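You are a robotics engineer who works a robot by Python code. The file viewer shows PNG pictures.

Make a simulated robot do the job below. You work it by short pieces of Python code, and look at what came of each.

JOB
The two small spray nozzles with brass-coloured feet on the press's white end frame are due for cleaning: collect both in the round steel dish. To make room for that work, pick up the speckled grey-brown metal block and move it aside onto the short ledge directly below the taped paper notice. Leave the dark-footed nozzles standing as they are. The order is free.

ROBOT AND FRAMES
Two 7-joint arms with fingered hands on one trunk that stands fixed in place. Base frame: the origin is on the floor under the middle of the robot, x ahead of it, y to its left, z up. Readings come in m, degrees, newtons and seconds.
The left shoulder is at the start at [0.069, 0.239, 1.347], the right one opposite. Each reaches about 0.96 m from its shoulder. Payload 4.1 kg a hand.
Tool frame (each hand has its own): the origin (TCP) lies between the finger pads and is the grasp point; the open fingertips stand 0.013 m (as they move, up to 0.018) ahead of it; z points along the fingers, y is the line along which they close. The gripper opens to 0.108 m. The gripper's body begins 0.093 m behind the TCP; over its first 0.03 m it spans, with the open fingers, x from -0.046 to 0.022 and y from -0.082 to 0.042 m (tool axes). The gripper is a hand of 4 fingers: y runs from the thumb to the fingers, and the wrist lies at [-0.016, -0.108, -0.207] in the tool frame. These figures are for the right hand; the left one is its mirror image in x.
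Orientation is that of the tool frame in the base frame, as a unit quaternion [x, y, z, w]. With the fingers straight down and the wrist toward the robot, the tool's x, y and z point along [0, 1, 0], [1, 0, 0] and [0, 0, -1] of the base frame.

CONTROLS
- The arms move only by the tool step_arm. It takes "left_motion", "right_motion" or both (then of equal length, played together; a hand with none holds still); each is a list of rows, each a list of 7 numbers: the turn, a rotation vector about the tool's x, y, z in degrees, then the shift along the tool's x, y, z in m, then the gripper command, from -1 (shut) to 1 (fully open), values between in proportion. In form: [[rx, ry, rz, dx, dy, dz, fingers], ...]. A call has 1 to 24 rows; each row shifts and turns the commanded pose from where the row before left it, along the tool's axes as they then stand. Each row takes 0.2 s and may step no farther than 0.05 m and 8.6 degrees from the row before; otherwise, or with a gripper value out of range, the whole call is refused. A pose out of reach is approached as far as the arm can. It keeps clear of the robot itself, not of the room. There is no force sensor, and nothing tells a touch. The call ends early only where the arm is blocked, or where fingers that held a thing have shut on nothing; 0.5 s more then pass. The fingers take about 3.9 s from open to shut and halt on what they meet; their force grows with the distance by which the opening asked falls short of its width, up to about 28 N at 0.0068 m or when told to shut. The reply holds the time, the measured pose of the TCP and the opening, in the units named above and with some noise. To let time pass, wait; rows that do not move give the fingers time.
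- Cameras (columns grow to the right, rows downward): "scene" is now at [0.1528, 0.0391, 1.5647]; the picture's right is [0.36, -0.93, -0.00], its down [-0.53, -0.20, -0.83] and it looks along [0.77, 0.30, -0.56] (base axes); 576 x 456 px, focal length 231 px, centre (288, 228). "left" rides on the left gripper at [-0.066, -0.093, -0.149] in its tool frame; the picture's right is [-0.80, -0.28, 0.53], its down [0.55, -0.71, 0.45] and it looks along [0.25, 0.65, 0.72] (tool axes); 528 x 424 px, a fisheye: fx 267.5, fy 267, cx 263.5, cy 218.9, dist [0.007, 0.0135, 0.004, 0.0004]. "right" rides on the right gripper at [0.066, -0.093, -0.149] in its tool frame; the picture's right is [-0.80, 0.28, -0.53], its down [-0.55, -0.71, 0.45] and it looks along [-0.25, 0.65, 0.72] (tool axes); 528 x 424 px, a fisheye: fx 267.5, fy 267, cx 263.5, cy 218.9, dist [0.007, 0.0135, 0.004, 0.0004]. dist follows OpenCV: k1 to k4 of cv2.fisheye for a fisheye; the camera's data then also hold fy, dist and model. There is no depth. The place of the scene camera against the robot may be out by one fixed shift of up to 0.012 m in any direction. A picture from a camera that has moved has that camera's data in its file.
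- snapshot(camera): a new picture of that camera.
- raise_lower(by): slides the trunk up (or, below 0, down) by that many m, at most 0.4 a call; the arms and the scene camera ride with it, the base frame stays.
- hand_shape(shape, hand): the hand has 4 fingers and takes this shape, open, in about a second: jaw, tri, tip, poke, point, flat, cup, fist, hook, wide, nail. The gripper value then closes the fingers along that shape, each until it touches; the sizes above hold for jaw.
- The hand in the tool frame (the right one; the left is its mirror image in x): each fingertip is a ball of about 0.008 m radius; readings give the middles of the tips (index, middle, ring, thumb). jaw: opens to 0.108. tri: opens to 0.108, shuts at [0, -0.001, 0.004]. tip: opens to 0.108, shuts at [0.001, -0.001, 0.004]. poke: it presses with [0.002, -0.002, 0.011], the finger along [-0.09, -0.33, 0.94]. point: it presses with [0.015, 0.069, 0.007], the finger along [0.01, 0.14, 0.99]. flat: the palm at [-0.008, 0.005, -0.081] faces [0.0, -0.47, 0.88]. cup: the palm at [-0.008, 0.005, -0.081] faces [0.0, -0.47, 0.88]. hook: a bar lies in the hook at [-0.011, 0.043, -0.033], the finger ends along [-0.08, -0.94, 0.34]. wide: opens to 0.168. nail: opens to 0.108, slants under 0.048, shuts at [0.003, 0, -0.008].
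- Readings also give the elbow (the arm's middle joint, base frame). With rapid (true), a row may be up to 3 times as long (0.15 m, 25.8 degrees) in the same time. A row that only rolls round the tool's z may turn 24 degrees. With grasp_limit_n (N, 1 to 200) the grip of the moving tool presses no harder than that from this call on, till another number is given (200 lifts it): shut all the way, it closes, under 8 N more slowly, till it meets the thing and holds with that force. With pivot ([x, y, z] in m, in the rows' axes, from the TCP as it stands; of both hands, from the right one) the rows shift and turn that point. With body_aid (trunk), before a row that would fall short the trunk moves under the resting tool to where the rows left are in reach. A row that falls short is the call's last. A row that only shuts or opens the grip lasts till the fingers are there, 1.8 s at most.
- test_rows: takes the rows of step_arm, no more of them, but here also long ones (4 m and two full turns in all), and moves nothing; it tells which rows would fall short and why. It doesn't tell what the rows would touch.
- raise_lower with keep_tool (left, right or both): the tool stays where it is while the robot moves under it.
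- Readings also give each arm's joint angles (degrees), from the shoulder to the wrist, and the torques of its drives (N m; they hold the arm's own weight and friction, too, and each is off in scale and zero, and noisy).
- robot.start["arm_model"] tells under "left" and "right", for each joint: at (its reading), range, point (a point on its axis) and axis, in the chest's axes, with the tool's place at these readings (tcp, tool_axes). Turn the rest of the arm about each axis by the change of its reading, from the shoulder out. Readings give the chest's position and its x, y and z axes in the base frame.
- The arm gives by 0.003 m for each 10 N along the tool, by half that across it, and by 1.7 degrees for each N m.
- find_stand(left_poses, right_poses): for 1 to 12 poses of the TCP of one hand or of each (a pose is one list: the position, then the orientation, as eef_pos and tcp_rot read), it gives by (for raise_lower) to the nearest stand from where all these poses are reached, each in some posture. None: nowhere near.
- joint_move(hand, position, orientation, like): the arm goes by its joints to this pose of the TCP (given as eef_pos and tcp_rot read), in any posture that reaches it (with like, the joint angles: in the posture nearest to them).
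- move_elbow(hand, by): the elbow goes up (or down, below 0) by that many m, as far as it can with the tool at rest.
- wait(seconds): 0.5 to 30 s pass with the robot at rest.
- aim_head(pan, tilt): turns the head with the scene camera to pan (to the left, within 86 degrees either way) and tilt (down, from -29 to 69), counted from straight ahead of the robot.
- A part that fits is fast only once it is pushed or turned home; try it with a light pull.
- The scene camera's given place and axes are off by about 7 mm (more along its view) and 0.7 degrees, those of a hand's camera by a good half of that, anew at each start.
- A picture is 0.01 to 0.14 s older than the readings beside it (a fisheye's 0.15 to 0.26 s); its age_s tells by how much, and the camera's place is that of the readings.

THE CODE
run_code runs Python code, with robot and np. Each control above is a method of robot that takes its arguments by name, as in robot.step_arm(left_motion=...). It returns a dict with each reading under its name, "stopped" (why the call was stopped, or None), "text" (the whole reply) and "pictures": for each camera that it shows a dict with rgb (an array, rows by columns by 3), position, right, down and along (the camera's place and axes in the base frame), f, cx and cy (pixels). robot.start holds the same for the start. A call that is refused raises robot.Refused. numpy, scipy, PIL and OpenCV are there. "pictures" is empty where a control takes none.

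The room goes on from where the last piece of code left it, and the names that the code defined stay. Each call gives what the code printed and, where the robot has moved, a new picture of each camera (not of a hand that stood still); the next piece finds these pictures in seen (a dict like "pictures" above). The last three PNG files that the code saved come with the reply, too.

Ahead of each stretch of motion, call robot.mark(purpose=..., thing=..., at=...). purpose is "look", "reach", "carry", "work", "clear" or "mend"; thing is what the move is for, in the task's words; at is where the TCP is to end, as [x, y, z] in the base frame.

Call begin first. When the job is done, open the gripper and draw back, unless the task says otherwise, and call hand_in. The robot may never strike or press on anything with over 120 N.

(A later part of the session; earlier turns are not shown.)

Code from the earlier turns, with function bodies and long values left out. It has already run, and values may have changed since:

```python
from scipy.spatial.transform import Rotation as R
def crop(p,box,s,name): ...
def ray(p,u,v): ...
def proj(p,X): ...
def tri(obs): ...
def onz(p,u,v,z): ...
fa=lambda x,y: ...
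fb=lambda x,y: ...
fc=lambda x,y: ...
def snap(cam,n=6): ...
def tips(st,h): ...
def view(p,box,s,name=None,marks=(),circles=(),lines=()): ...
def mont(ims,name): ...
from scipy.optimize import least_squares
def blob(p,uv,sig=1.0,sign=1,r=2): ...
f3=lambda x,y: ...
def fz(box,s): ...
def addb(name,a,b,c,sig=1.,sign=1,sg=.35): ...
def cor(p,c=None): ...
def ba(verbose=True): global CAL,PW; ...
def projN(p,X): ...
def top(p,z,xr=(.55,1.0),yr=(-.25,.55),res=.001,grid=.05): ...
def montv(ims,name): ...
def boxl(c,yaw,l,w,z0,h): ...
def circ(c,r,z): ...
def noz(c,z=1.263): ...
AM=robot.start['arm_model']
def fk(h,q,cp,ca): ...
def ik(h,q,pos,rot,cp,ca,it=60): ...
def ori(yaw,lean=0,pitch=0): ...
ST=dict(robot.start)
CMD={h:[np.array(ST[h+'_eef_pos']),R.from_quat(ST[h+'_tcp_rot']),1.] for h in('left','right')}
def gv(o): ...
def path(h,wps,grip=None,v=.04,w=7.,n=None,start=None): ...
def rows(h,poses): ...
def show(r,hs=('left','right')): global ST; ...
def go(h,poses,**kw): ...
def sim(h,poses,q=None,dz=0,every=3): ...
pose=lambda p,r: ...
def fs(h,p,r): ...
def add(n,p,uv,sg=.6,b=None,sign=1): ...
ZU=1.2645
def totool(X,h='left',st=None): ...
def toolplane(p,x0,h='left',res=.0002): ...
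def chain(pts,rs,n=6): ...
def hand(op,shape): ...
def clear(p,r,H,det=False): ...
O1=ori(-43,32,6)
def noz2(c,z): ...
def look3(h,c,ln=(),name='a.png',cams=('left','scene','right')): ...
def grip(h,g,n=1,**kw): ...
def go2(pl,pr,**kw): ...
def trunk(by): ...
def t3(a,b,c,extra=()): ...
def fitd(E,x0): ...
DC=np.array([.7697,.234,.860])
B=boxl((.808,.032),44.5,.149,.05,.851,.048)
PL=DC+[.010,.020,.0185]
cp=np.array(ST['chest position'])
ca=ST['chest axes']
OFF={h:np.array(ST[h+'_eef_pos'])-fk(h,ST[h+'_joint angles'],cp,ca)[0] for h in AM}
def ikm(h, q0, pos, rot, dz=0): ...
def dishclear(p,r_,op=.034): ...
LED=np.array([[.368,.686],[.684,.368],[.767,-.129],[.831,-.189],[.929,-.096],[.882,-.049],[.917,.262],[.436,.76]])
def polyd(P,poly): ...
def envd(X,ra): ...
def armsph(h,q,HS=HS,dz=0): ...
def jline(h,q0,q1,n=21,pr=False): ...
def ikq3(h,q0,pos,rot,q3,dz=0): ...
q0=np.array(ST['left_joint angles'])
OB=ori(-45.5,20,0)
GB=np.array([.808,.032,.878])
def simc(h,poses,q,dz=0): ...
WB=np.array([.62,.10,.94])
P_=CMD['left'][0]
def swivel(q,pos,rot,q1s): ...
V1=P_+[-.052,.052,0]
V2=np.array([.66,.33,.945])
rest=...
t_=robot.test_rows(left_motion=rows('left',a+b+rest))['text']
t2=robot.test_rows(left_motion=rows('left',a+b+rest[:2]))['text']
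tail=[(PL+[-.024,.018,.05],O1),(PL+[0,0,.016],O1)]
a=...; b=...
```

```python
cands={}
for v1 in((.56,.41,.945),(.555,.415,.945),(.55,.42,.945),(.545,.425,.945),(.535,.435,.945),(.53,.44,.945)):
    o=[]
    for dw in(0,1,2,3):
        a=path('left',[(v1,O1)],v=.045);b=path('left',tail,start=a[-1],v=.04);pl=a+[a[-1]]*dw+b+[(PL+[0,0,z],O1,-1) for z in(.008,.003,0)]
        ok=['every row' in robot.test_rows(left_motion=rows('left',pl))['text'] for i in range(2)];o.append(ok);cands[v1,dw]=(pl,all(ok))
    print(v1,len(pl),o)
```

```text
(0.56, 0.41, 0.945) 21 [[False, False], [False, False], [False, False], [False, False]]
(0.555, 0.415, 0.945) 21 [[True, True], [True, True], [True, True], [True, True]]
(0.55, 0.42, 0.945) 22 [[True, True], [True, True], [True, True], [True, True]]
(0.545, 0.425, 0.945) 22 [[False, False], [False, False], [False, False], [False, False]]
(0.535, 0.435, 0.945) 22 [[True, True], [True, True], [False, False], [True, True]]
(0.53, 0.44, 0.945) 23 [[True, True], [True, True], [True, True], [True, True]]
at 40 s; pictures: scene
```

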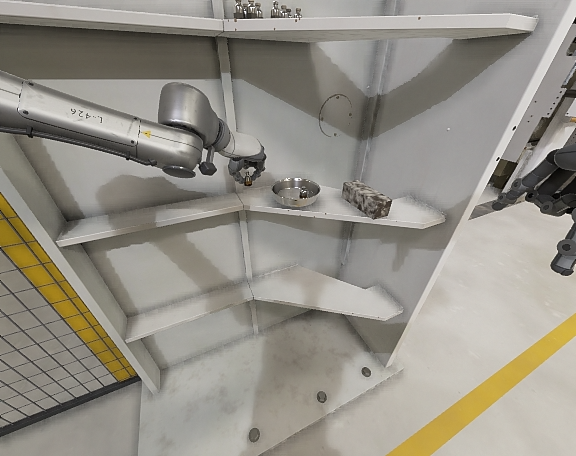

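```python
qn=np.array(ST['left_joint angles'])
def fine(q,p0,p1,rot=O1):
    for t in np.linspace(0,1,int(np.linalg.norm(np.array(p1)-p0)/.005)+2)[1:]:
        q,e,P=ik('left',q,np.array(p0)*(1-t)+np.array(p1)*t,rot,cp+OFF['left'],ca,it=12)
    return q,e,P[3]
def elb(q,pos,by,rot=O1):
    z0=fk('left',q,cp+OFF['left'],ca)[2][3][2];prev=None
    for i in range(400):
        p,M,P,A=fk('left',q,cp+OFF['left'],ca)
        if (P[3][2]-z0)/by>=1:break
        J=np.r_[np.cross(A,p-P).T,.3*A.T];nv=np.linalg.svd(J)[2][-1]
        dz=fk('left',q+nv*.1,cp+OFF['left'],ca)[2][3][2]-P[3][2]
        if dz*by<0:nv=-nv
        if prev is not None and nv@prev<0:break
        prev=nv;q=ik('left',q+nv*1.5,pos,rot,cp+OFF['left'],ca,it=10)[0]
    return q
for v1 in((.545,.42,.945),(.525,.44,.945),(.50,.46,.945),(.50,.46,.90)):
    qa,e,el=fine(qn,CMD['left'][0],v1);print(v1,qa.round(0),el.round(3))
    for by in(-.06,-.1,-.15,-.2):
        qb=elb(qa,np.array(v1),by);qc,e,el=fine(qb,v1,PL+[0,0,.04]);x=armsph('left',qb)
        print('   ',by,qb.round(0),round(min(envd(x[3],x[4]).values()),3),'->',qc.round(0),round(e,4),el.round(2))
```

```text
(0.545, 0.42, 0.945) [-27. 106.  40. 132.  75. -47.   6.] [0.09  0.604 1.076]
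    -0.06 [  7.  96.  14. 134.  75. -59.   3.] 0.086 -> [ 67.  55. -42. 102.  50. -73.   3.] 0.0 [0.39 0.47 0.94]
    -0.1 [ 14.  89.  12. 134.  74. -67.   1.] 0.086 -> [ 65.  53. -39. 102.  49. -75.   2.] 0.0 [0.39 0.47 0.93]
    -0.15 [ 19.  80.  12. 135.  72. -78.  -2.] 0.086 -> [ 63.  50. -35. 101.  47. -78.  -1.] 0.0 [0.4  0.46 0.91]
    -0.2 [ 25.  70.  14. 135.  70. -89.  -5.] 0.08 -> [ 61.  46. -29. 101.  44. -82.  -4.] 0.0 [0.41 0.44 0.89]
(0.525, 0.44, 0.945) [-26. 100.  43. 134.  78. -52.   0.] [0.071 0.614 1.041]
    -0.06 [ -1.  91.  26. 135.  77. -64.  -2.] 0.086 -> [ 67.  55. -42. 102.  50. -73.   4.] 0.0 [0.39 0.47 0.94]
    -0.1 [  7.  85.  23. 135.  76. -72.  -4.] 0.086 -> [ 65.  52. -38. 102.  49. -76.   1.] 0.0 [0.4  0.47 0.92]
    -0.15 [ 16.  75.  21. 135.  74. -84.  -7.] 0.086 -> [ 62.  48. -32. 101.  46. -80.  -2.] 0.0 [0.4  0.45 0.9 ]
    -0.2 [ 23.  65.  22. 136.  71. -96. -10.] 0.085 -> [ 60.  43. -26. 100.  42. -84.  -7.] 0.0 [0.41 0.43 0.87]
(0.5, 0.46, 0.945) [-26.  93.  48. 135.  81. -58.  -5.] [0.05  0.62  1.005]
    -0.06 [ -6.  85.  35. 136.  80. -70.  -7.] 0.088 -> [ 67.  55. -42. 102.  50. -73.   4.] 0.0 [0.39 0.47 0.94]
    -0.1 [  4.  79.  32. 136.  78. -79.  -9.] 0.088 -> [ 64.  51. -37. 101.  48. -77.   0.] 0.0 [0.4  0.46 0.92]
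    -0.15 [ 14.  69.  30. 137.  76. -92. -11.] 0.088 -> [ 61.  46. -29. 101.  44. -82.  -4.] 0.0 [0.41 0.44 0.89]
    -0.2 [  25.   57.   31.  137.   71. -108.  -15.] 0.087 -> [ 58.  36. -18.  99.  37. -90. -13.] 0.0 [0.42 0.4  0.85]
(0.5, 0.46, 0.9) [-33.  92.  44. 137.  73. -51.  -3.] [0.037 0.619 1.002]
    -0.06 [-14.  84.  33. 138.  73. -63.  -6.] 0.056 -> [ 67.  55. -42. 102.  50. -73.   4.] 0.0 [0.39 0.47 0.94]
    -0.1 [ -5.  78.  30. 138.  73. -71.  -8.] 0.056 -> [ 65.  52. -38. 102.  48. -76.   1.] 0.0 [0.4  0.46 0.92]
    -0.15 [  4.  70.  29. 139.  71. -81. -11.] 0.056 -> [ 62.  48. -32. 101.  46. -80.  -3.] 0.0 [0.4  0.45 0.9 ]
    -0.2 [ 12.  61.  29. 139.  69. -94. -15.] 0.056 -> [ 60.  42. -25. 100.  42. -85.  -8.] 0.0 [0.41 0.42 0.87]
at 40 s; pictures: none, as the robot has not moved
```

```python
V1=np.array([.535,.43,.945])
robot.mark(purpose='mend',thing='left arm posture, to reach the round steel dish with the nozzle',at=[float(x) for x in V1])
r=go('left',path('left',[(V1,O1)],v=.044))
if ST['left_joint angles'][1]<106:
    r=robot.move_elbow(hand='left',by=-.08);show(r,('left',))
pl=path('left',tail,v=.04)+[(PL+[0,0,z],O1,-1) for z in(.008,.003,0)]
print(fine(np.array(ST['left_joint angles']),V1,PL+[0,0,.04]))
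print(robot.test_rows(left_motion=rows('left',pl+rest[2:]))['text'])
```

```text
t 42.7 stopped None chest [0.0036, 0.0013, 0.9623]
left [0.535, 0.4305, 0.9451] err [0.     0.0005 0.0001] [-0.02  0.06  0.13] open 0.0188 
 q [-23.9, 102.3, 39.3, 133.4, 76.0, -50.2, 3.0] tq [8.25, 13.07, 8.74, -3.92, -1.13, 0.85, 0.09] elbow [0.0754, 0.6109, 1.0569] 
 tips [[0.0, 0.0162, 0.0043], [0.0089, -0.0027, -0.0631], [0.0266, -0.0053, -0.0703], [0.0, -0.0173, 0.003]]
t 44.2 stopped None chest [0.0016, 0.0009, 0.9622]
left [0.5334, 0.429, 0.9455] err [-0.0016 -0.001   0.0005] [-0.02  0.06  0.13] open 0.0188 
 q [5.3, 90.8, 19.4, 135.0, 75.2, -64.8, -0.5] tq [9.0, 16.58, 8.23, -3.1, -1.12, 1.0, 0.11] elbow [0.112, 0.6208, 0.9812] 
 tips [[0.0, 0.0162, 0.0043], [0.0089, -0.0027, -0.0631], [0.0266, -0.0053, -0.0703], [0.0, -0.0173, 0.003]]
(array([ 66.01253015,  54.1031845 , -40.87426193, 101.82044171,
        49.69088633, -73.82347777,   2.79125956]), np.float64(4.8806103876834184e-05), array([0.39262456, 0.47094629, 0.93301123]))
every row is in reach
left fingertips at the last pose, as now bent (base frame): [[0.631, 0.089, 0.936], [0.607, 0.092, 1.002], [0.616, 0.104, 1.016], [0.608, 0.112, 0.937]]
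at 44 s; pictures: scene, left
```

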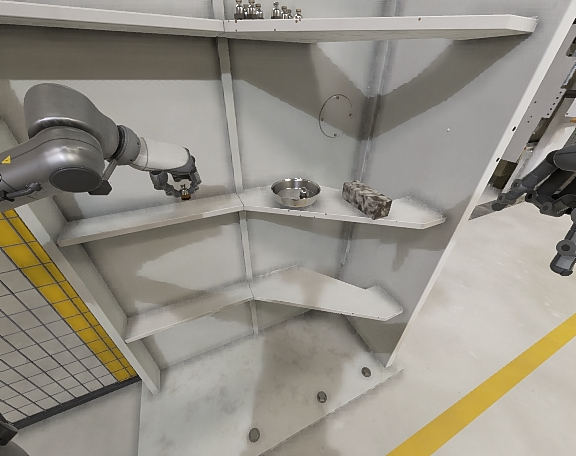

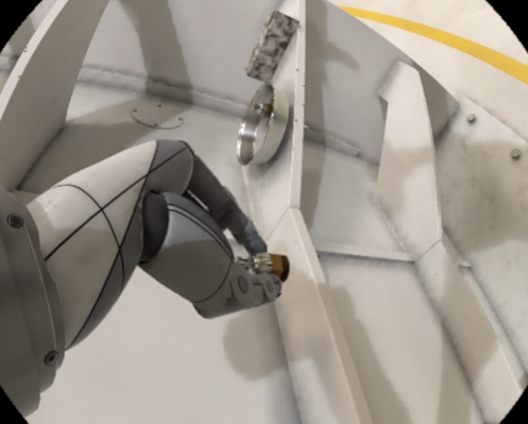

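```python
PL=DC+[.012,.017,.0185];print(dishclear(PL+[0,0,.0015],O1))
robot.mark(purpose='carry',thing='left spray nozzle with brass-coloured foot, into the round steel dish',at=[float(x) for x in PL])
pl=path('left',[(PL+[-.022,.018,.053],O1),(PL+[0,0,.016],O1)],v=.038)+[(PL+[0,0,z],O1,-1) for z in(.007,.002)]
t_=robot.test_rows(left_motion=rows('left',pl))['text'];print(t_)
if 'every row' in t_:
    r=go('left',pl);_=look3('left',PL)
```

```text
(np.float64(0.016), np.float64(0.0167))
every row is in reach
left fingertips at the last pose, as now bent (base frame): [[0.794, 0.241, 0.88], [0.757, 0.238, 0.939], [0.761, 0.248, 0.955], [0.77, 0.263, 0.877]]
t 48.1 stopped None chest [0.0041, 0.0003, 0.9609]
left [0.7807, 0.2499, 0.882] err [-0.001  -0.0011  0.0015] [-0.02  0.06  0.13] open 0.0188 
 q [62.4, 53.3, -41.8, 103.0, 45.9, -71.5, 4.0] tq [23.03, 9.69, 9.68, 1.33, -1.26, 0.79, 0.12] elbow [0.3859, 0.4718, 0.9116] 
 tips [[0.0, 0.0162, 0.0043], [0.0089, -0.0027, -0.0631], [0.0266, -0.0053, -0.0703], [0.0, -0.0173, 0.003]]
at 48 s; pictures: scene, left, a.png
```

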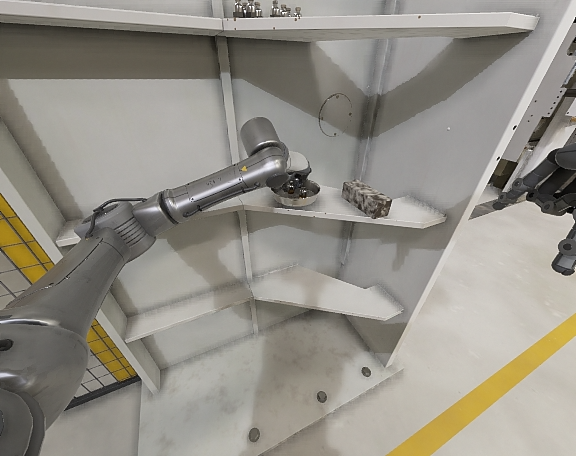

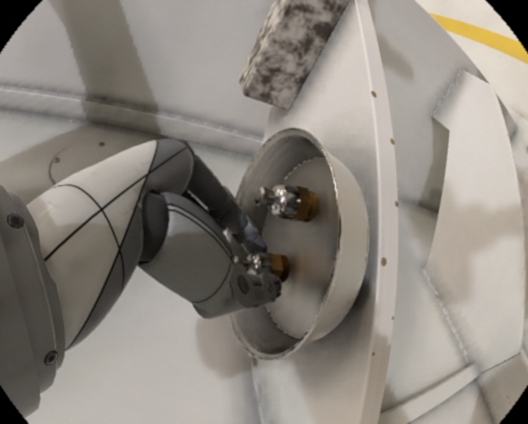

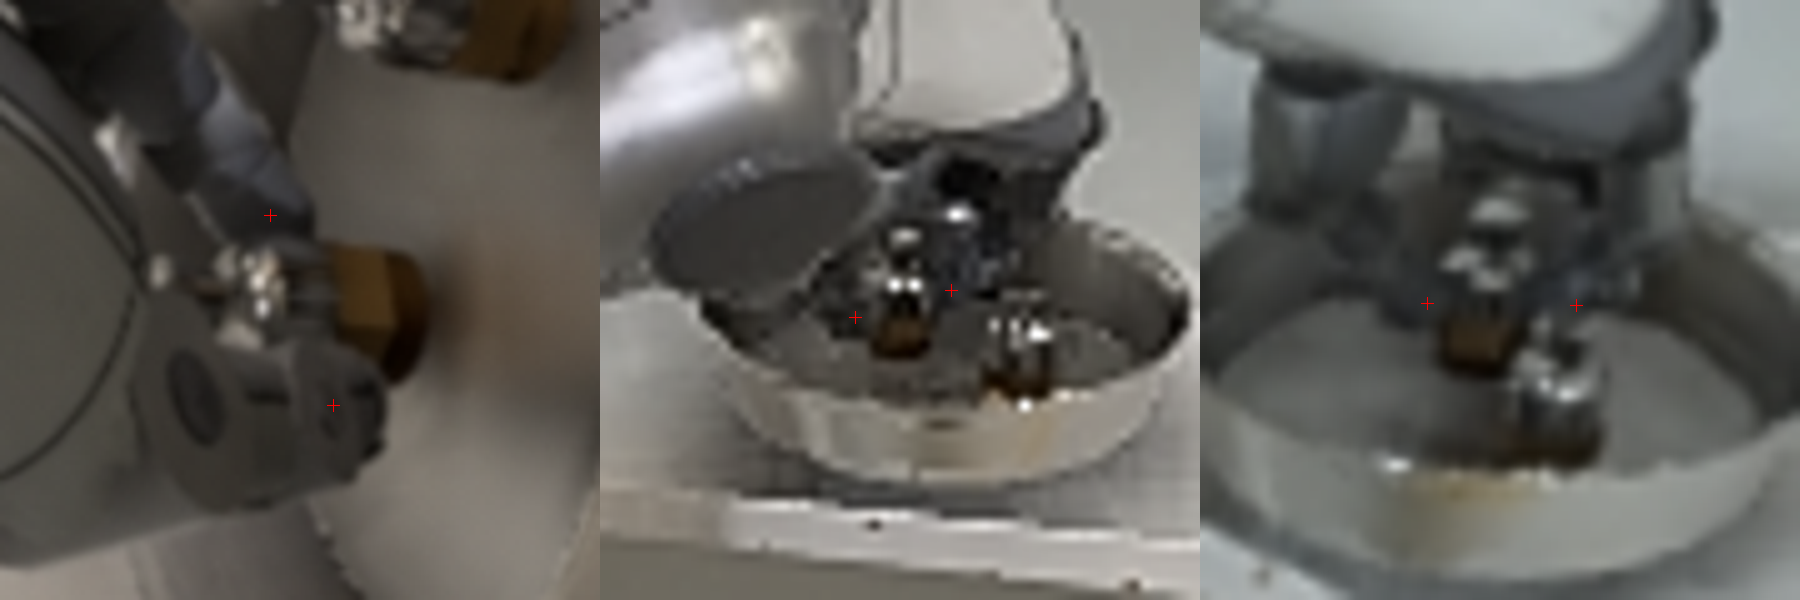

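```python
PLd=PL+[0,0,-.0005]
r=go('left',[(PLd,O1,-1),(PLd,O1,gv(.038))]);_=look3('left',PL)
OB=ori(-45.5,15,0);BC=np.array([.808,.032,.850])
GB=BC+[0,0,.022]-OB.apply([.006,0,.004])+[.001,.0007,-.001];print(GB)
pl=path('left',[(PLd+[0,0,.028],O1),(PLd+[.0,-.015,.066],O1),((.785,.14,.958),ori(-44,23,3)),(GB+[-.003,0,.068],OB)],v=.04)
q=simc('left',pl+[(GB,OB,0)],np.array(ST['left_joint angles']))
print(robot.test_rows(left_motion=rows('left',pl+[(GB,OB,0),(GB+[0,0,.04],OB,0),(WB,OB,0)]))['text'])
```

```text
t 50.0 stopped None chest [0.0039, 0.0002, 0.9609]
left [0.7808, 0.2499, 0.8797] err [-0.0009 -0.0011  0.0017] [-0.1   0.29  0.07] open 0.0392 
 q [62.2, 53.3, -41.8, 103.1, 45.7, -71.4, 4.2] tq [23.17, 9.19, 9.23, 0.96, -1.12, 0.83, 0.09] elbow [0.3848, 0.4729, 0.912] 
 tips [[0.0001, 0.0258, 0.0039], [0.0084, -0.0042, -0.0509], [0.0271, -0.0077, -0.0602], [0.0012, -0.0275, 0.003]]
[0.80412791 0.02791221 0.87331079]
[0.804 0.028 0.873] [ 79.  28. -48.  77.  57. -77.   8.] elb [0.47 0.3  0.95] {'low': 0.071, 'up': 0.044, 'top': 0.444, 'wall': 0.136, 'postL': 0.124, 'postR': 0.223, 'dish': 0.093, 'e': 0.0001}
every row is in reach
left fingertips at the last pose, as now bent (base frame): [[0.638, 0.081, 0.936], [0.613, 0.099, 0.992], [0.621, 0.112, 1.005], [0.602, 0.12, 0.938]]
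at 50 s; pictures: scene, left, a.png
```

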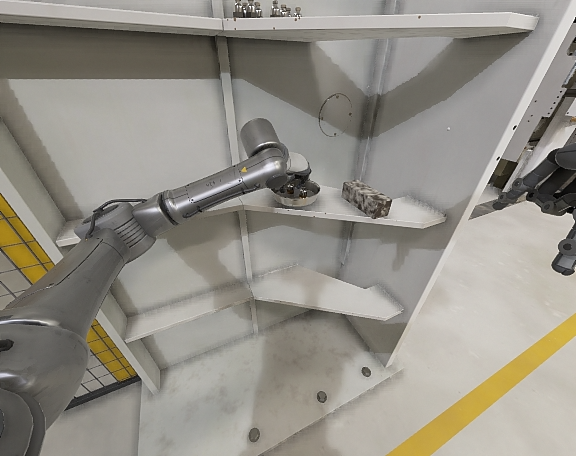

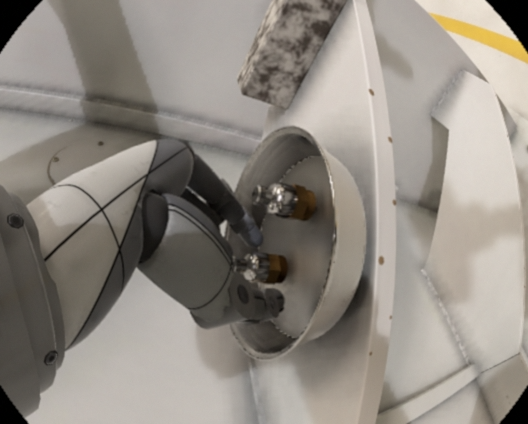

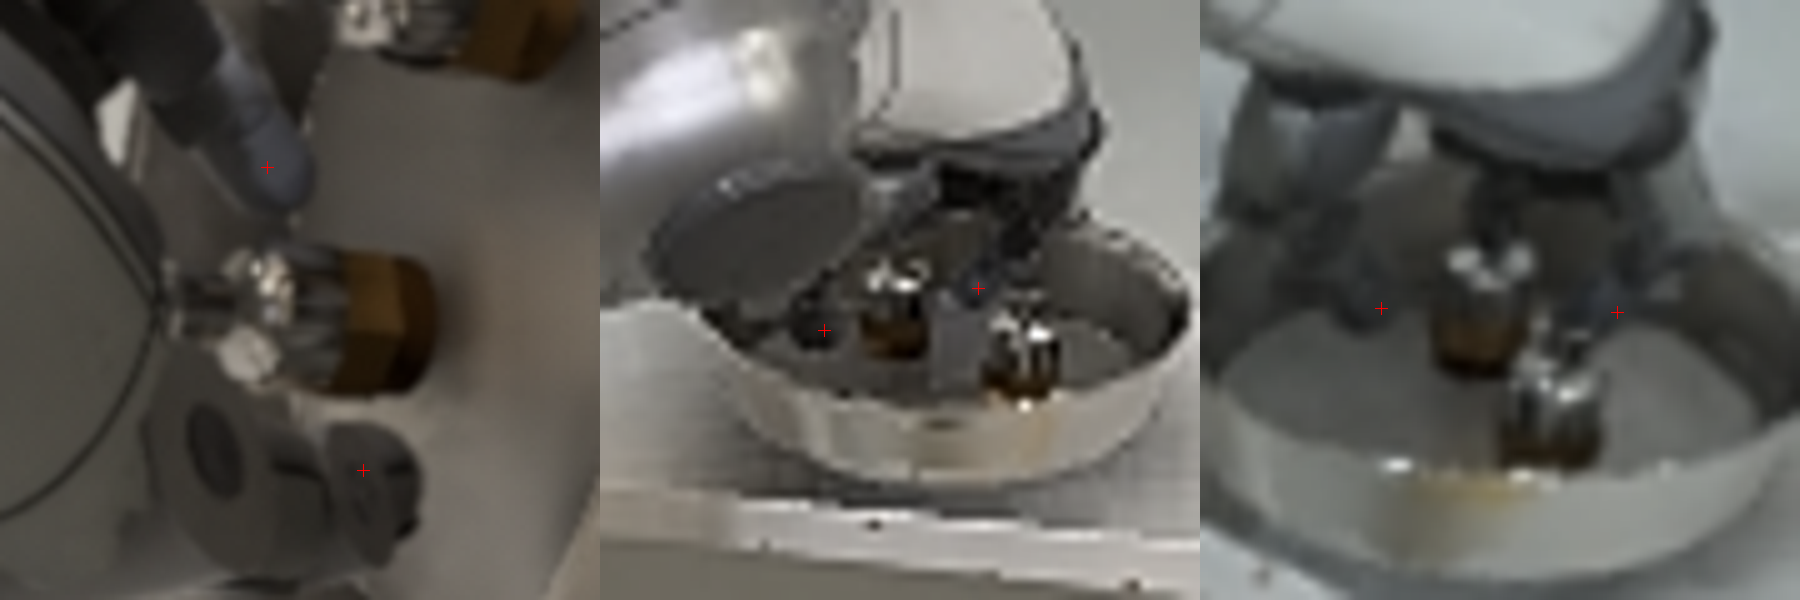

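```python
S8=snap('scene');R8=snap('right');cp=np.array(ST['chest position']);ca=ST['chest axes']
OFF={h:np.array(ST[h+'_eef_pos'])-fk(h,ST[h+'_joint angles'],cp,ca)[0] for h in AM}
p,M,P,A=fk('left',ST['left_joint angles'],cp+OFF['left'],ca);print(P.round(3),A[5].round(2))
mk=[P[5]+A[5]*t for t in(-.1,-.05,0,.05,.1)]+[P[3],P[4]]
mont([view(cor(S8),(60,90,340,290),3,None,mk,[(P[5],.06)]),view(cor(R8),(0,0,200,150),4,None,mk,[(P[5],.06)])],'a.png')
```

```text
[[0.074 0.164 0.959]
 [0.093 0.234 0.97 ]
 [0.175 0.312 0.949]
 [0.388 0.472 0.908]
 [0.47  0.404 0.94 ]
 [0.622 0.266 1.051]
 [0.665 0.258 1.017]] [-0.56 -0.6  -0.57]
at 50 s; pictures: a.png
```

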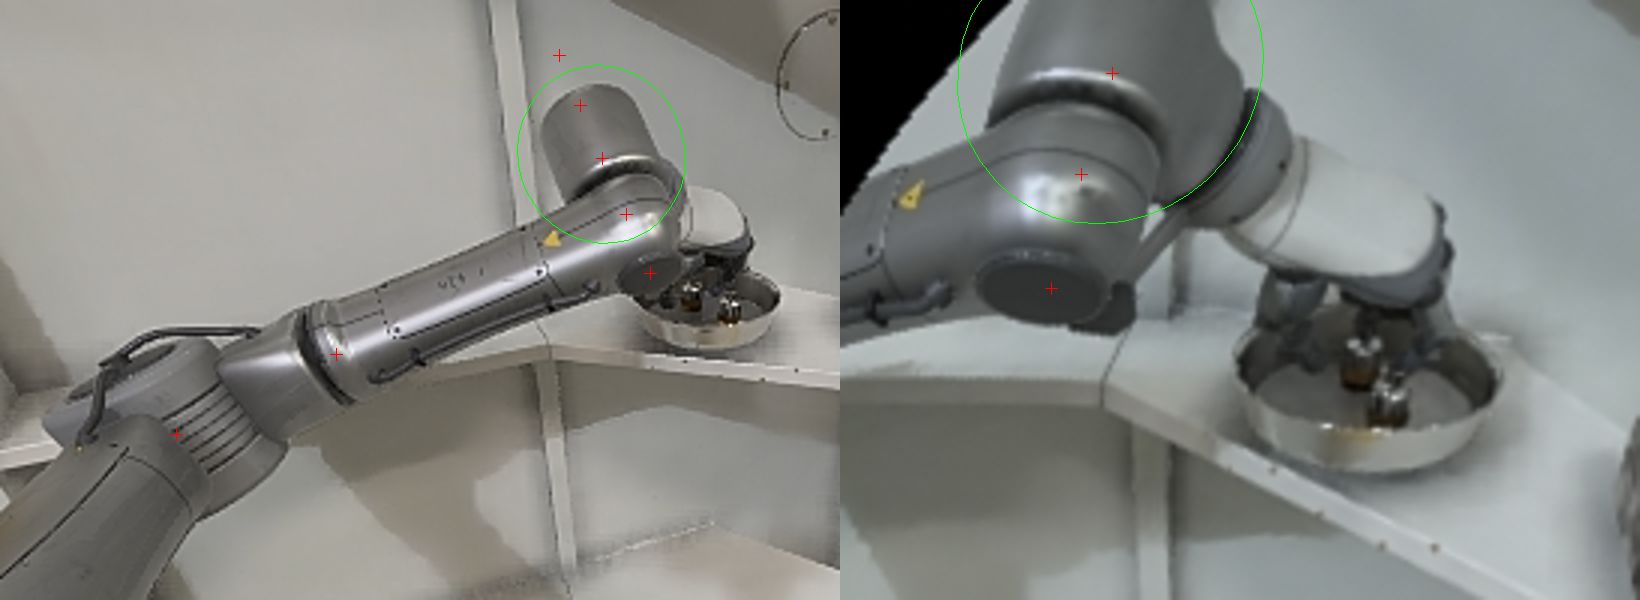

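```python
robot.mark(purpose='reach',thing='speckled grey-brown metal block',at=[float(x) for x in GB])
pl=path('left',[(PLd+[0,0,.028],O1),(PLd+[.0,-.012,.064],O1),((.788,.14,.95),ori(-44,23,3)),(GB+[-.002,0,.06],OB)],v=.04)
pl=[(p,r_,1. if i>=3 else g) for i,(p,r_,g) in enumerate(pl)];print(np.array([np.r_[p,g] for p,_,g in pl]).round(3))
r=go('left',pl,grasp_limit_n=200)
r=robot.hand_shape(shape='jaw',hand='left');show(r,('left',))
def lookb(B,name='a.png',c=None):
    t=tips(ST,'left');out=[];ims=[];c=np.array(B[0])[:4].mean(0)+[0,0,.035] if c is None else c
    for cam in('left','scene','right'):
        p=snap(cam,3);out.append(p);u,v=proj(cor(p),c).round().astype(int);w,s=(150,2) if cam=='left' else (50,6)
        ims.append(view(cor(p),(u-w,v-w,u+w,v+w),s,None,t,(),B))
    mont(ims,name);return out
_=lookb(B)
```

```text
[[ 0.782  0.251  0.892 -0.296]
 [ 0.782  0.249  0.921 -0.296]
 [ 0.782  0.223  0.945 -0.296]
 [ 0.785  0.184  0.949  1.   ]
 [ 0.788  0.144  0.95   1.   ]
 [ 0.792  0.105  0.948  1.   ]
 [ 0.796  0.066  0.942  1.   ]
 [ 0.8    0.04   0.937  1.   ]
 [ 0.802  0.028  0.933  1.   ]]
t 52.9 stopped None chest [0.0043, -0.0013, 0.9609]
left [0.8018, 0.0273, 0.9331] err [-0.0003 -0.0006 -0.0002] [-0.08  0.37  0.01] open 0.1035 
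 q [84.4, 28.3, -45.2, 75.9, 59.0, -81.7, 6.9] tq [26.95, 7.48, 7.85, 1.09, -0.85, 0.84, 0.05] elbow [0.4725, 0.2853, 0.98] 
 tips [[-0.0004, 0.0593, 0.0039], [0.0097, -0.004, -0.0507], [0.0271, -0.0077, -0.0602], [0.0073, -0.0613, 0.0027]]
t 53.8 stopped None chest [0.0043, -0.0013, 0.9609]
left [0.8019, 0.0274, 0.933] err [-0.0002 -0.0005 -0.0003] [-0.08  0.37  0.01] open 0.1008 
 q [84.4, 28.3, -45.2, 75.9, 59.0, -81.7, 6.9] tq [27.71, 7.32, 7.86, 1.79, -0.96, 0.89, 0.13] elbow [0.4725, 0.2853, 0.98] 
 tips [[-0.0096, 0.061, 0.0047], [0.0096, 0.0553, 0.0049], [0.0278, 0.054, 0.003], [0.0073, -0.0613, 0.0027]]
at 54 s; pictures: scene, left, a.png
```

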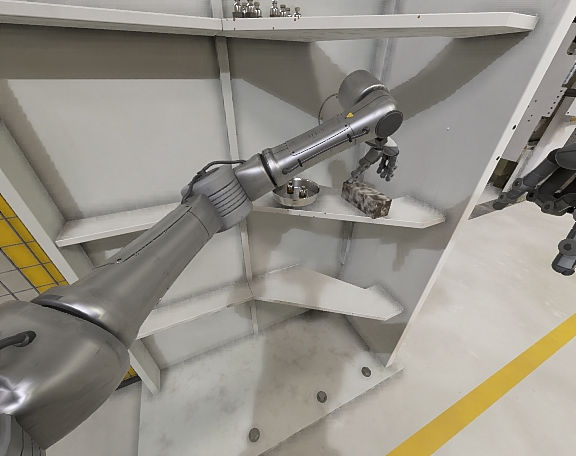

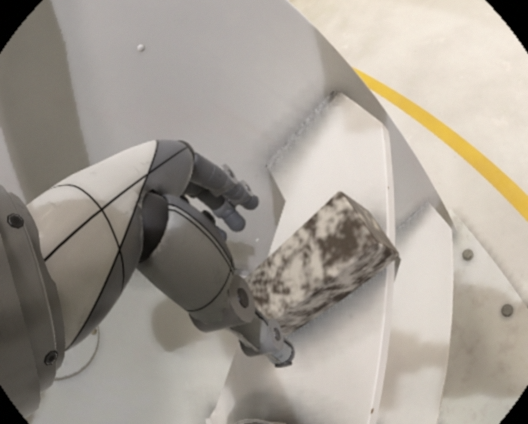

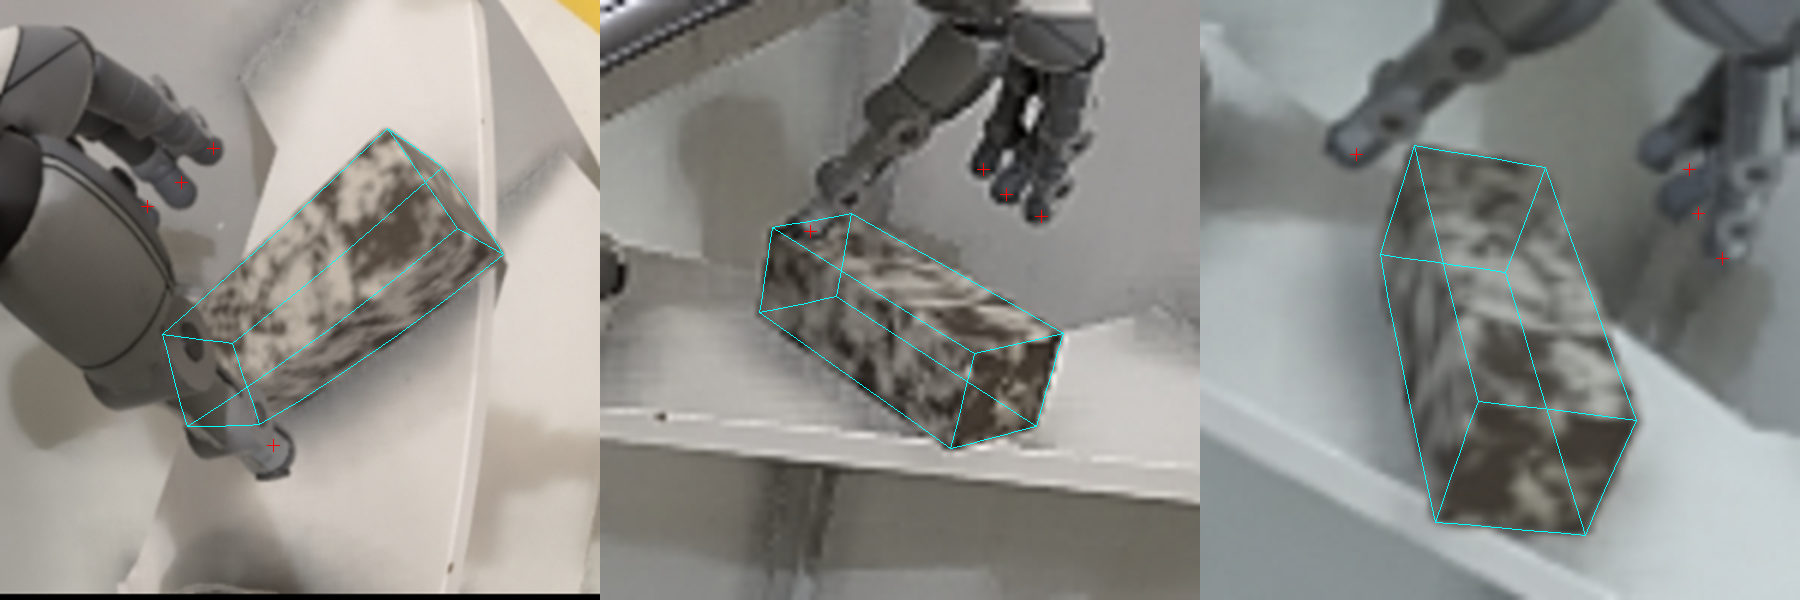

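```python
r=go('left',path('left',[(GB,OB)],gv(.074),n=5))
TQ0=np.array(ST['left_joint torques'])
r=grip('left',-1,2,grasp_limit_n=200)
GRABB=dict(ST);_=lookb(B)
```

```text
t 55.4 stopped None chest [0.0043, -0.0012, 0.9606]
left [0.8034, 0.0284, 0.8741] err [-0.0007  0.0005  0.0008] [-0.08  0.37  0.01] open 0.0764 
 q [79.3, 28.5, -48.1, 78.7, 56.0, -77.5, 8.7] tq [27.44, 7.2, 8.32, 1.5, -0.9, 0.84, 0.09] elbow [0.4687, 0.2995, 0.9464] 
 tips [[-0.0093, 0.0432, 0.0052], [0.0097, 0.0453, 0.0041], [0.0281, 0.045, -0.0002], [0.0047, -0.0438, 0.003]]
t 57.5 stopped None chest [0.0044, -0.0012, 0.9606]
left [0.8036, 0.0285, 0.8743] err [-0.0005  0.0006  0.001 ] [-0.08  0.37  0.01] open 0.0439 
 q [79.3, 28.5, -48.0, 78.7, 56.1, -77.5, 8.7] tq [27.2, 6.84, 8.13, 2.03, -1.07, 0.84, 0.04] elbow [0.4687, 0.2995, 0.9464] 
 tips [[-0.0085, 0.032, 0.0042], [0.009, 0.0322, 0.0036], [0.0279, 0.0332, 0.0002], [0.0024, -0.0324, 0.0035]]
at 58 s; pictures: scene, left, a.png
```

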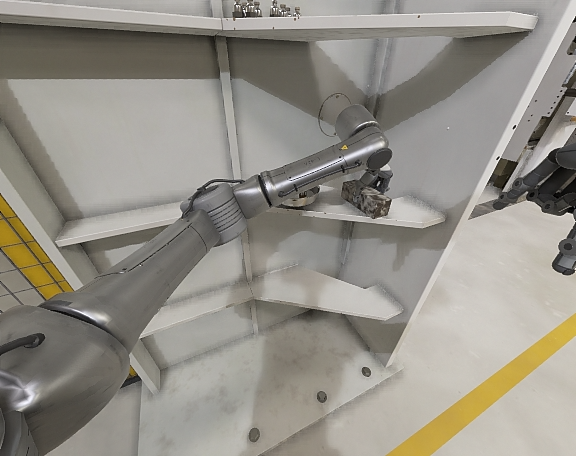

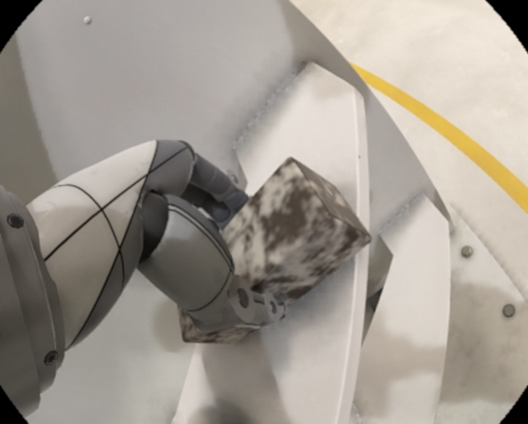

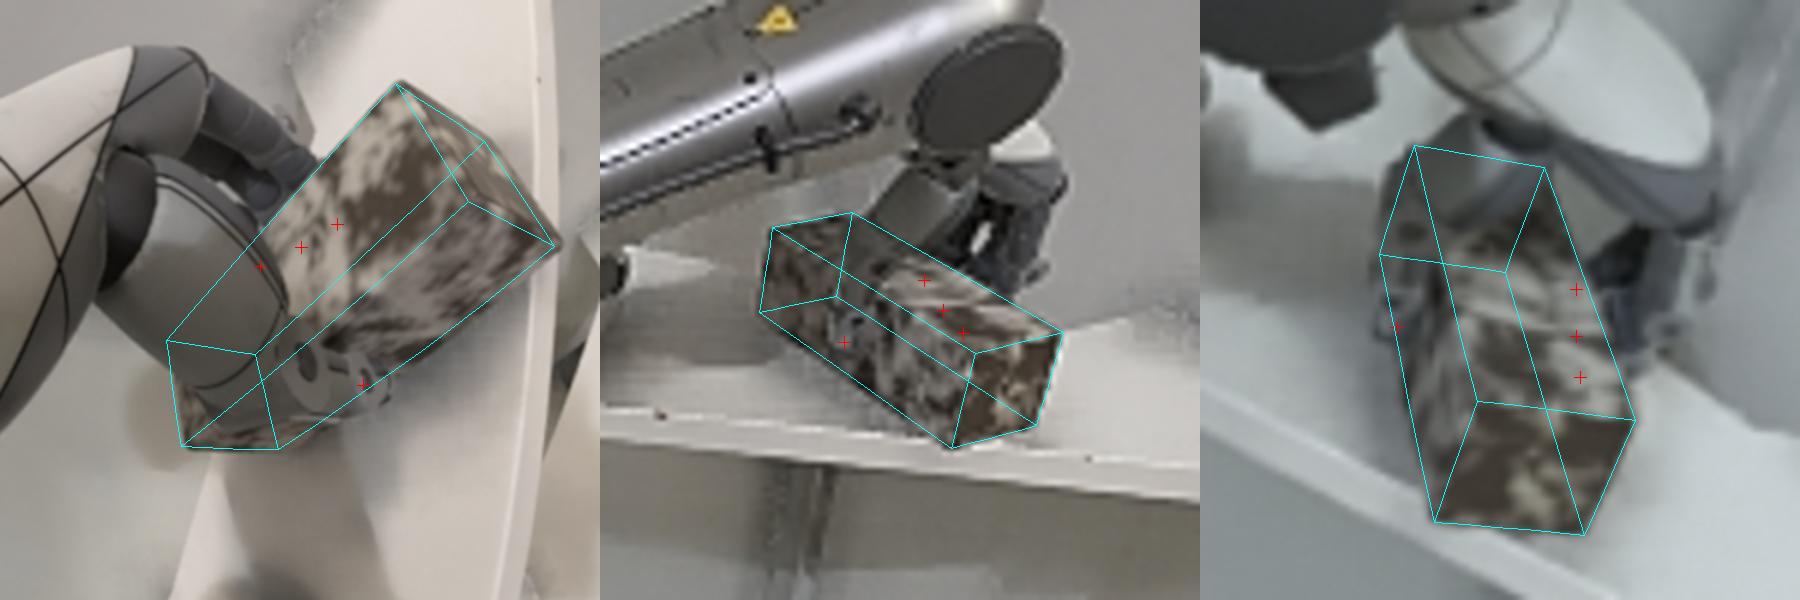

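```python
Bt=[np.array([totool(np.array(x),'left',GRABB) for x in ln]) for ln in B]
def Bnow(): return [R.from_quat(ST['left_tcp_rot']).apply(l)+ST['left_eef_pos'] for l in Bt]
PB=np.array([.808,.126,GB[2]+ZU-.849])
robot.mark(purpose='carry',thing='speckled grey-brown metal block, to the short ledge below the paper notice',at=[float(x) for x in PB])
r=go('left',[(GB+[0,0,z],OB,-1) for z in(.003,.009,.017,.024,.028)])
print(np.array(ST['left_joint torques'])-TQ0)
_=lookb(Bnow())
```

```text
t 59.2 stopped None chest [0.0053, -0.0016, 0.9608]
left [0.8042, 0.0265, 0.9012] err [ 0.0001 -0.0014 -0.0001] [ 0.27  0.14 -0.05] open 0.0425 
 q [81.9, 28.5, -46.9, 77.2, 58.0, -79.4, 7.9] tq [34.91, 9.44, 12.02, 3.07, -2.41, 1.87, 0.06] elbow [0.4759, 0.2956, 0.9642] 
 tips [[-0.0085, 0.032, 0.0042], [0.009, 0.0322, 0.0036], [0.0271, 0.0315, 0.0006], [0.0024, -0.0324, 0.0035]]
[ 7.47  2.24  3.7   1.57 -1.51  1.03 -0.03]
at 59 s; pictures: scene, left, a.png
```

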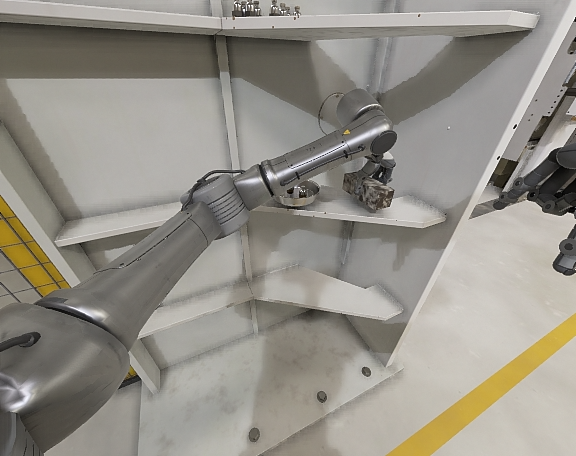

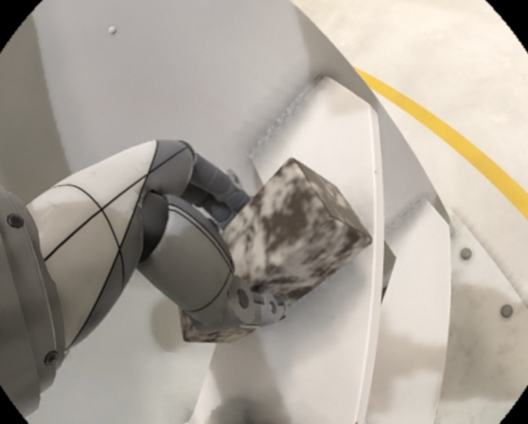

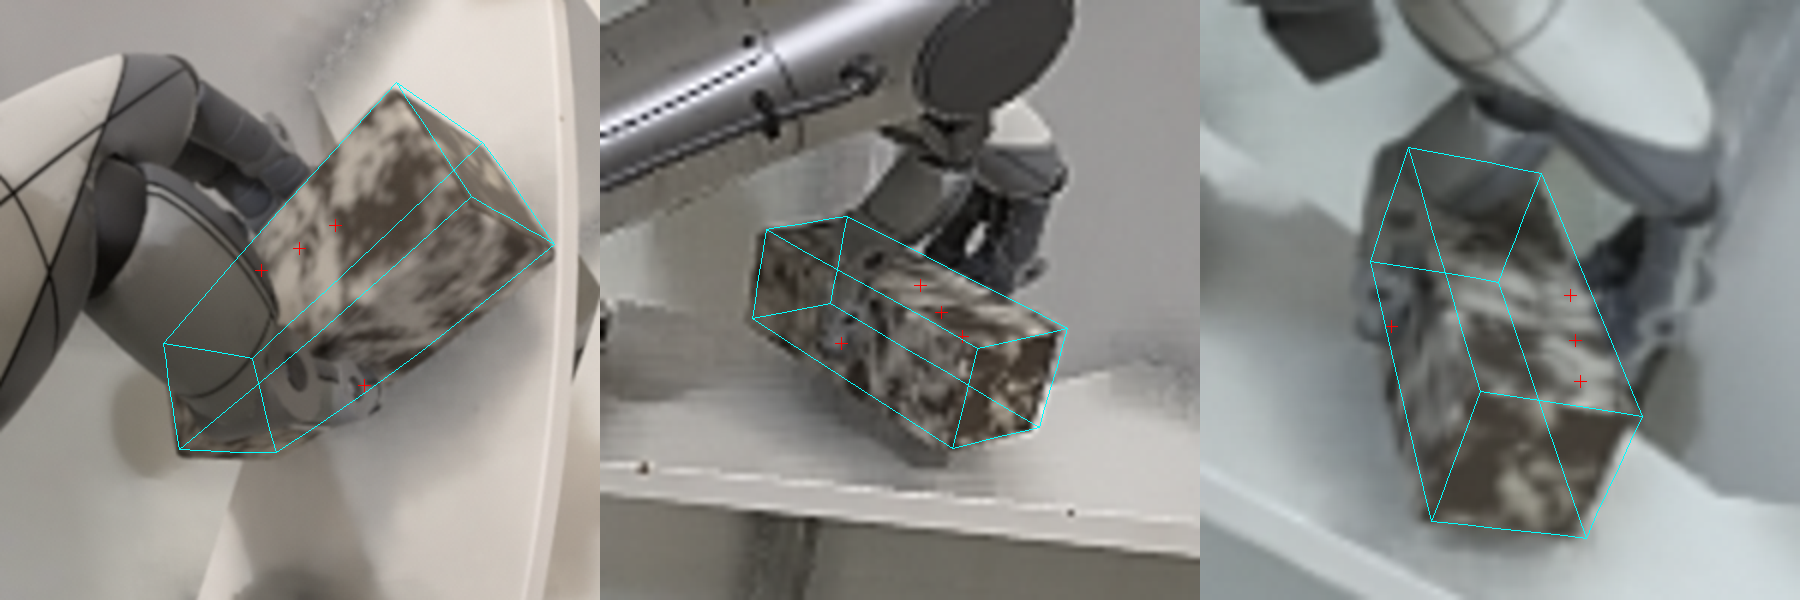

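```python
WB=np.array([.60,.075,.937])
pl=path('left',[(WB,OB)],v=.03);q=simc('left',pl,np.array(ST['left_joint angles']))
x=armsph('left',q);print('column clearance',(polyd(x[3][:,:2],LED)-x[4]).min(),polyd((OB.apply(Bt[0])+WB)[:,:2],LED).min())
t_=robot.test_rows(left_motion=rows('left',pl+[(PB+[0,0,.03-.385],OB,-1),(PB-[0,0,.385],OB,-1)]))['text'];print(t_)
if 'every row' in t_:
    r=go('left',pl)
    if not r['stopped'] and ST['left_opening']>.039: r=trunk(.385)
_=lookb(Bnow())
```

```text
[0.6   0.075 0.937] [ 73.  44. -37. 124.  65. -99.  32.] elb [0.44 0.4  0.95] {'low': 0.097, 'up': 0.084, 'top': 0.484, 'wall': 0.152, 'postL': 0.202, 'postR': 0.232, 'dish': 0.11, 'e': 0.0}
column clearance 0.07032277445767175 0.050994827847536804
every row is in reach
left fingertips at the last pose, as now bent (base frame): [[0.824, 0.097, 0.898], [0.837, 0.109, 0.903], [0.848, 0.121, 0.911], [0.787, 0.151, 0.902]]
t 62.2 stopped None chest [0.0048, -0.0015, 0.957]
left [0.5998, 0.0751, 0.9362] err [-0.0002  0.0001 -0.0008] [ 0.17  0.09 -0.07] open 0.0425 
 q [74.1, 43.7, -38.0, 124.3, 65.2, -99.0, 32.8] tq [27.11, 7.09, 12.54, -1.0, -2.75, 1.24, 0.02] elbow [0.4376, 0.4015, 0.9481] 
 tips [[-0.0085, 0.032, 0.0042], [0.009, 0.0322, 0.0036], [0.0271, 0.0315, 0.0006], [0.0024, -0.0324, 0.0035]]
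t 67.6 stopped None chest [0.0067, -0.0009, 1.3457]
left [0.6003, 0.0735, 1.3212] err [ 0.0003 -0.0015 -0.0008] [ 0.17  0.09 -0.07] open 0.0425 
 q [73.6, 43.7, -37.9, 124.7, 64.9, -99.1, 32.9] tq [26.67, 6.76, 12.16, -1.25, -2.82, 1.33, 0.01] elbow [0.4343, 0.4017, 1.3357] 
 tips [[-0.0085, 0.032, 0.0042], [0.0082, 0.032, 0.0051], [0.027, 0.0316, 0.0005], [0.0024, -0.0324, 0.0035]]
right [0.4991, -0.173, 1.3958] err [-0.0009 -0.003   0.0008] [ 0.04  0.01 -0.08] open 0.105 
 q [106.3, 85.9, -69.4, 119.2, -83.5, 68.9, -124.1] tq [15.23, 0.66, 7.24, -4.57, 0.4, -0.54, -0.01] elbow [0.248, -0.5439, 1.5296] 
 tips [[0.0004, 0.0612, 0.0038], [-0.0091, -0.0041, -0.0501], [-0.0271, -0.0086, -0.0589], [-0.0077, -0.0614, 0.0019]]
moved 0.38869999999999993
at 68 s; pictures: scene, right, left, a.png
```

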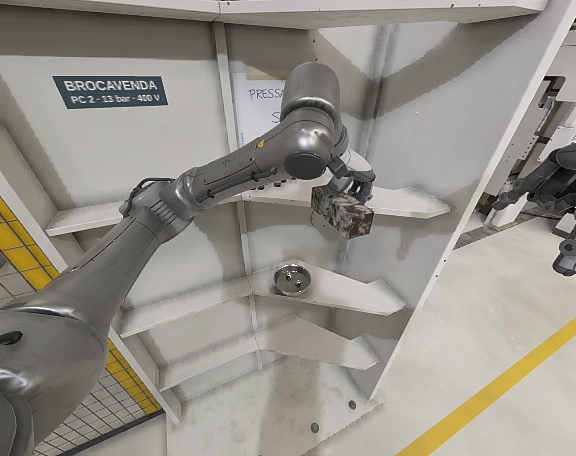

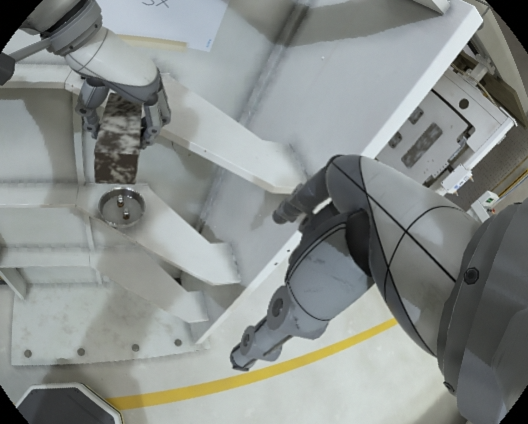

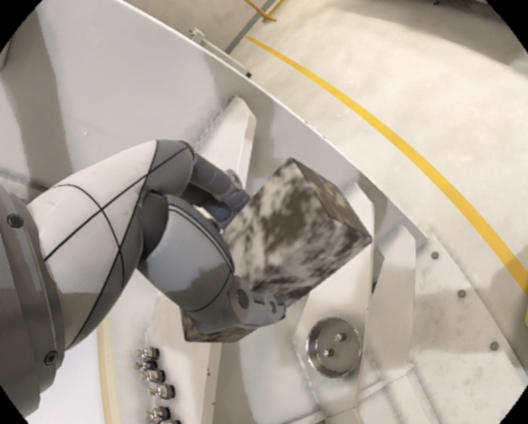

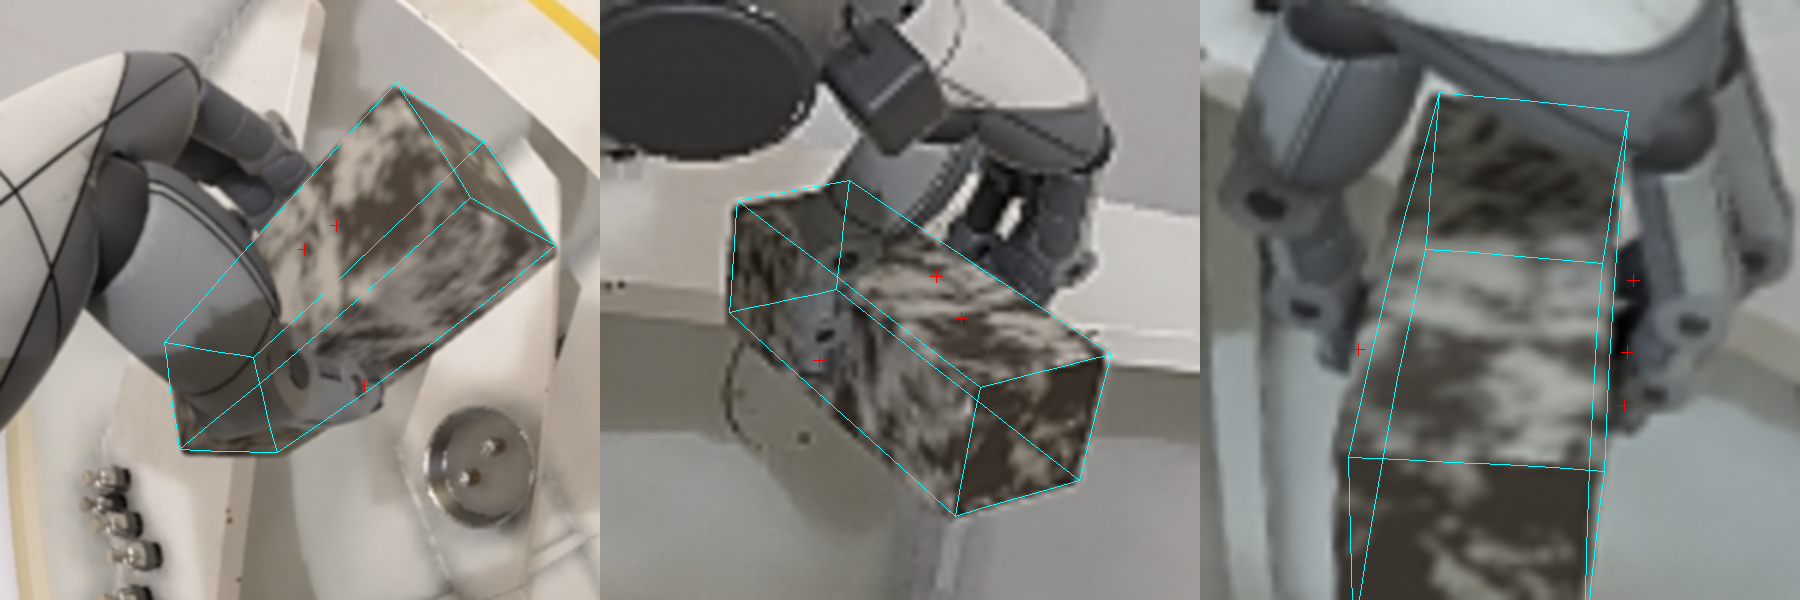

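```python
cp=np.array(ST['chest position']);ca=ST['chest axes']
PB=np.array([.812,.133,1.2885])
pl=path('left',[(PB+[-.02,-.005,.028],OB),(PB+[0,0,.012],OB)],v=.03)+[(PB+[0,0,z],OB,-1) for z in(.007,.003,0)]
q=simc('left',pl,np.array(ST['left_joint angles']))
t_=robot.test_rows(left_motion=rows('left',pl))['text'];print(t_)
if 'every row' in t_: r=go('left',pl)
_=lookb(Bnow())
```

```text
[0.812 0.133 1.288] [ 77.  38. -42.  81.  62. -80.  -0.] elb [0.46 0.36 1.34] {'low': 0.421, 'up': 0.082, 'top': 0.075, 'wall': 0.135, 'postL': 0.202, 'postR': 0.291, 'dish': 0.428, 'e': 0.0}
every row is in reach
left fingertips at the last pose, as now bent (base frame): [[0.828, 0.104, 1.283], [0.841, 0.116, 1.287], [0.852, 0.128, 1.295], [0.791, 0.158, 1.287]]
t 70.7 stopped None chest [0.0067, -0.0008, 1.3459]
left [0.8127, 0.1321, 1.2912] err [ 0.0007 -0.0009  0.0027] [0.   0.15 0.06] open 0.0425 
 q [77.3, 37.7, -41.8, 80.7, 61.9, -80.0, 0.2] tq [30.64, 7.45, 9.47, 2.3, -1.11, 1.33, 0.05] elbow [0.4538, 0.3616, 1.3412] 
 tips [[-0.008, 0.0317, 0.0051], [0.0088, 0.0325, 0.0041], [0.0279, 0.0321, 0.0002], [0.0024, -0.0324, 0.0035]]
at 71 s; pictures: scene, left, a.png
```

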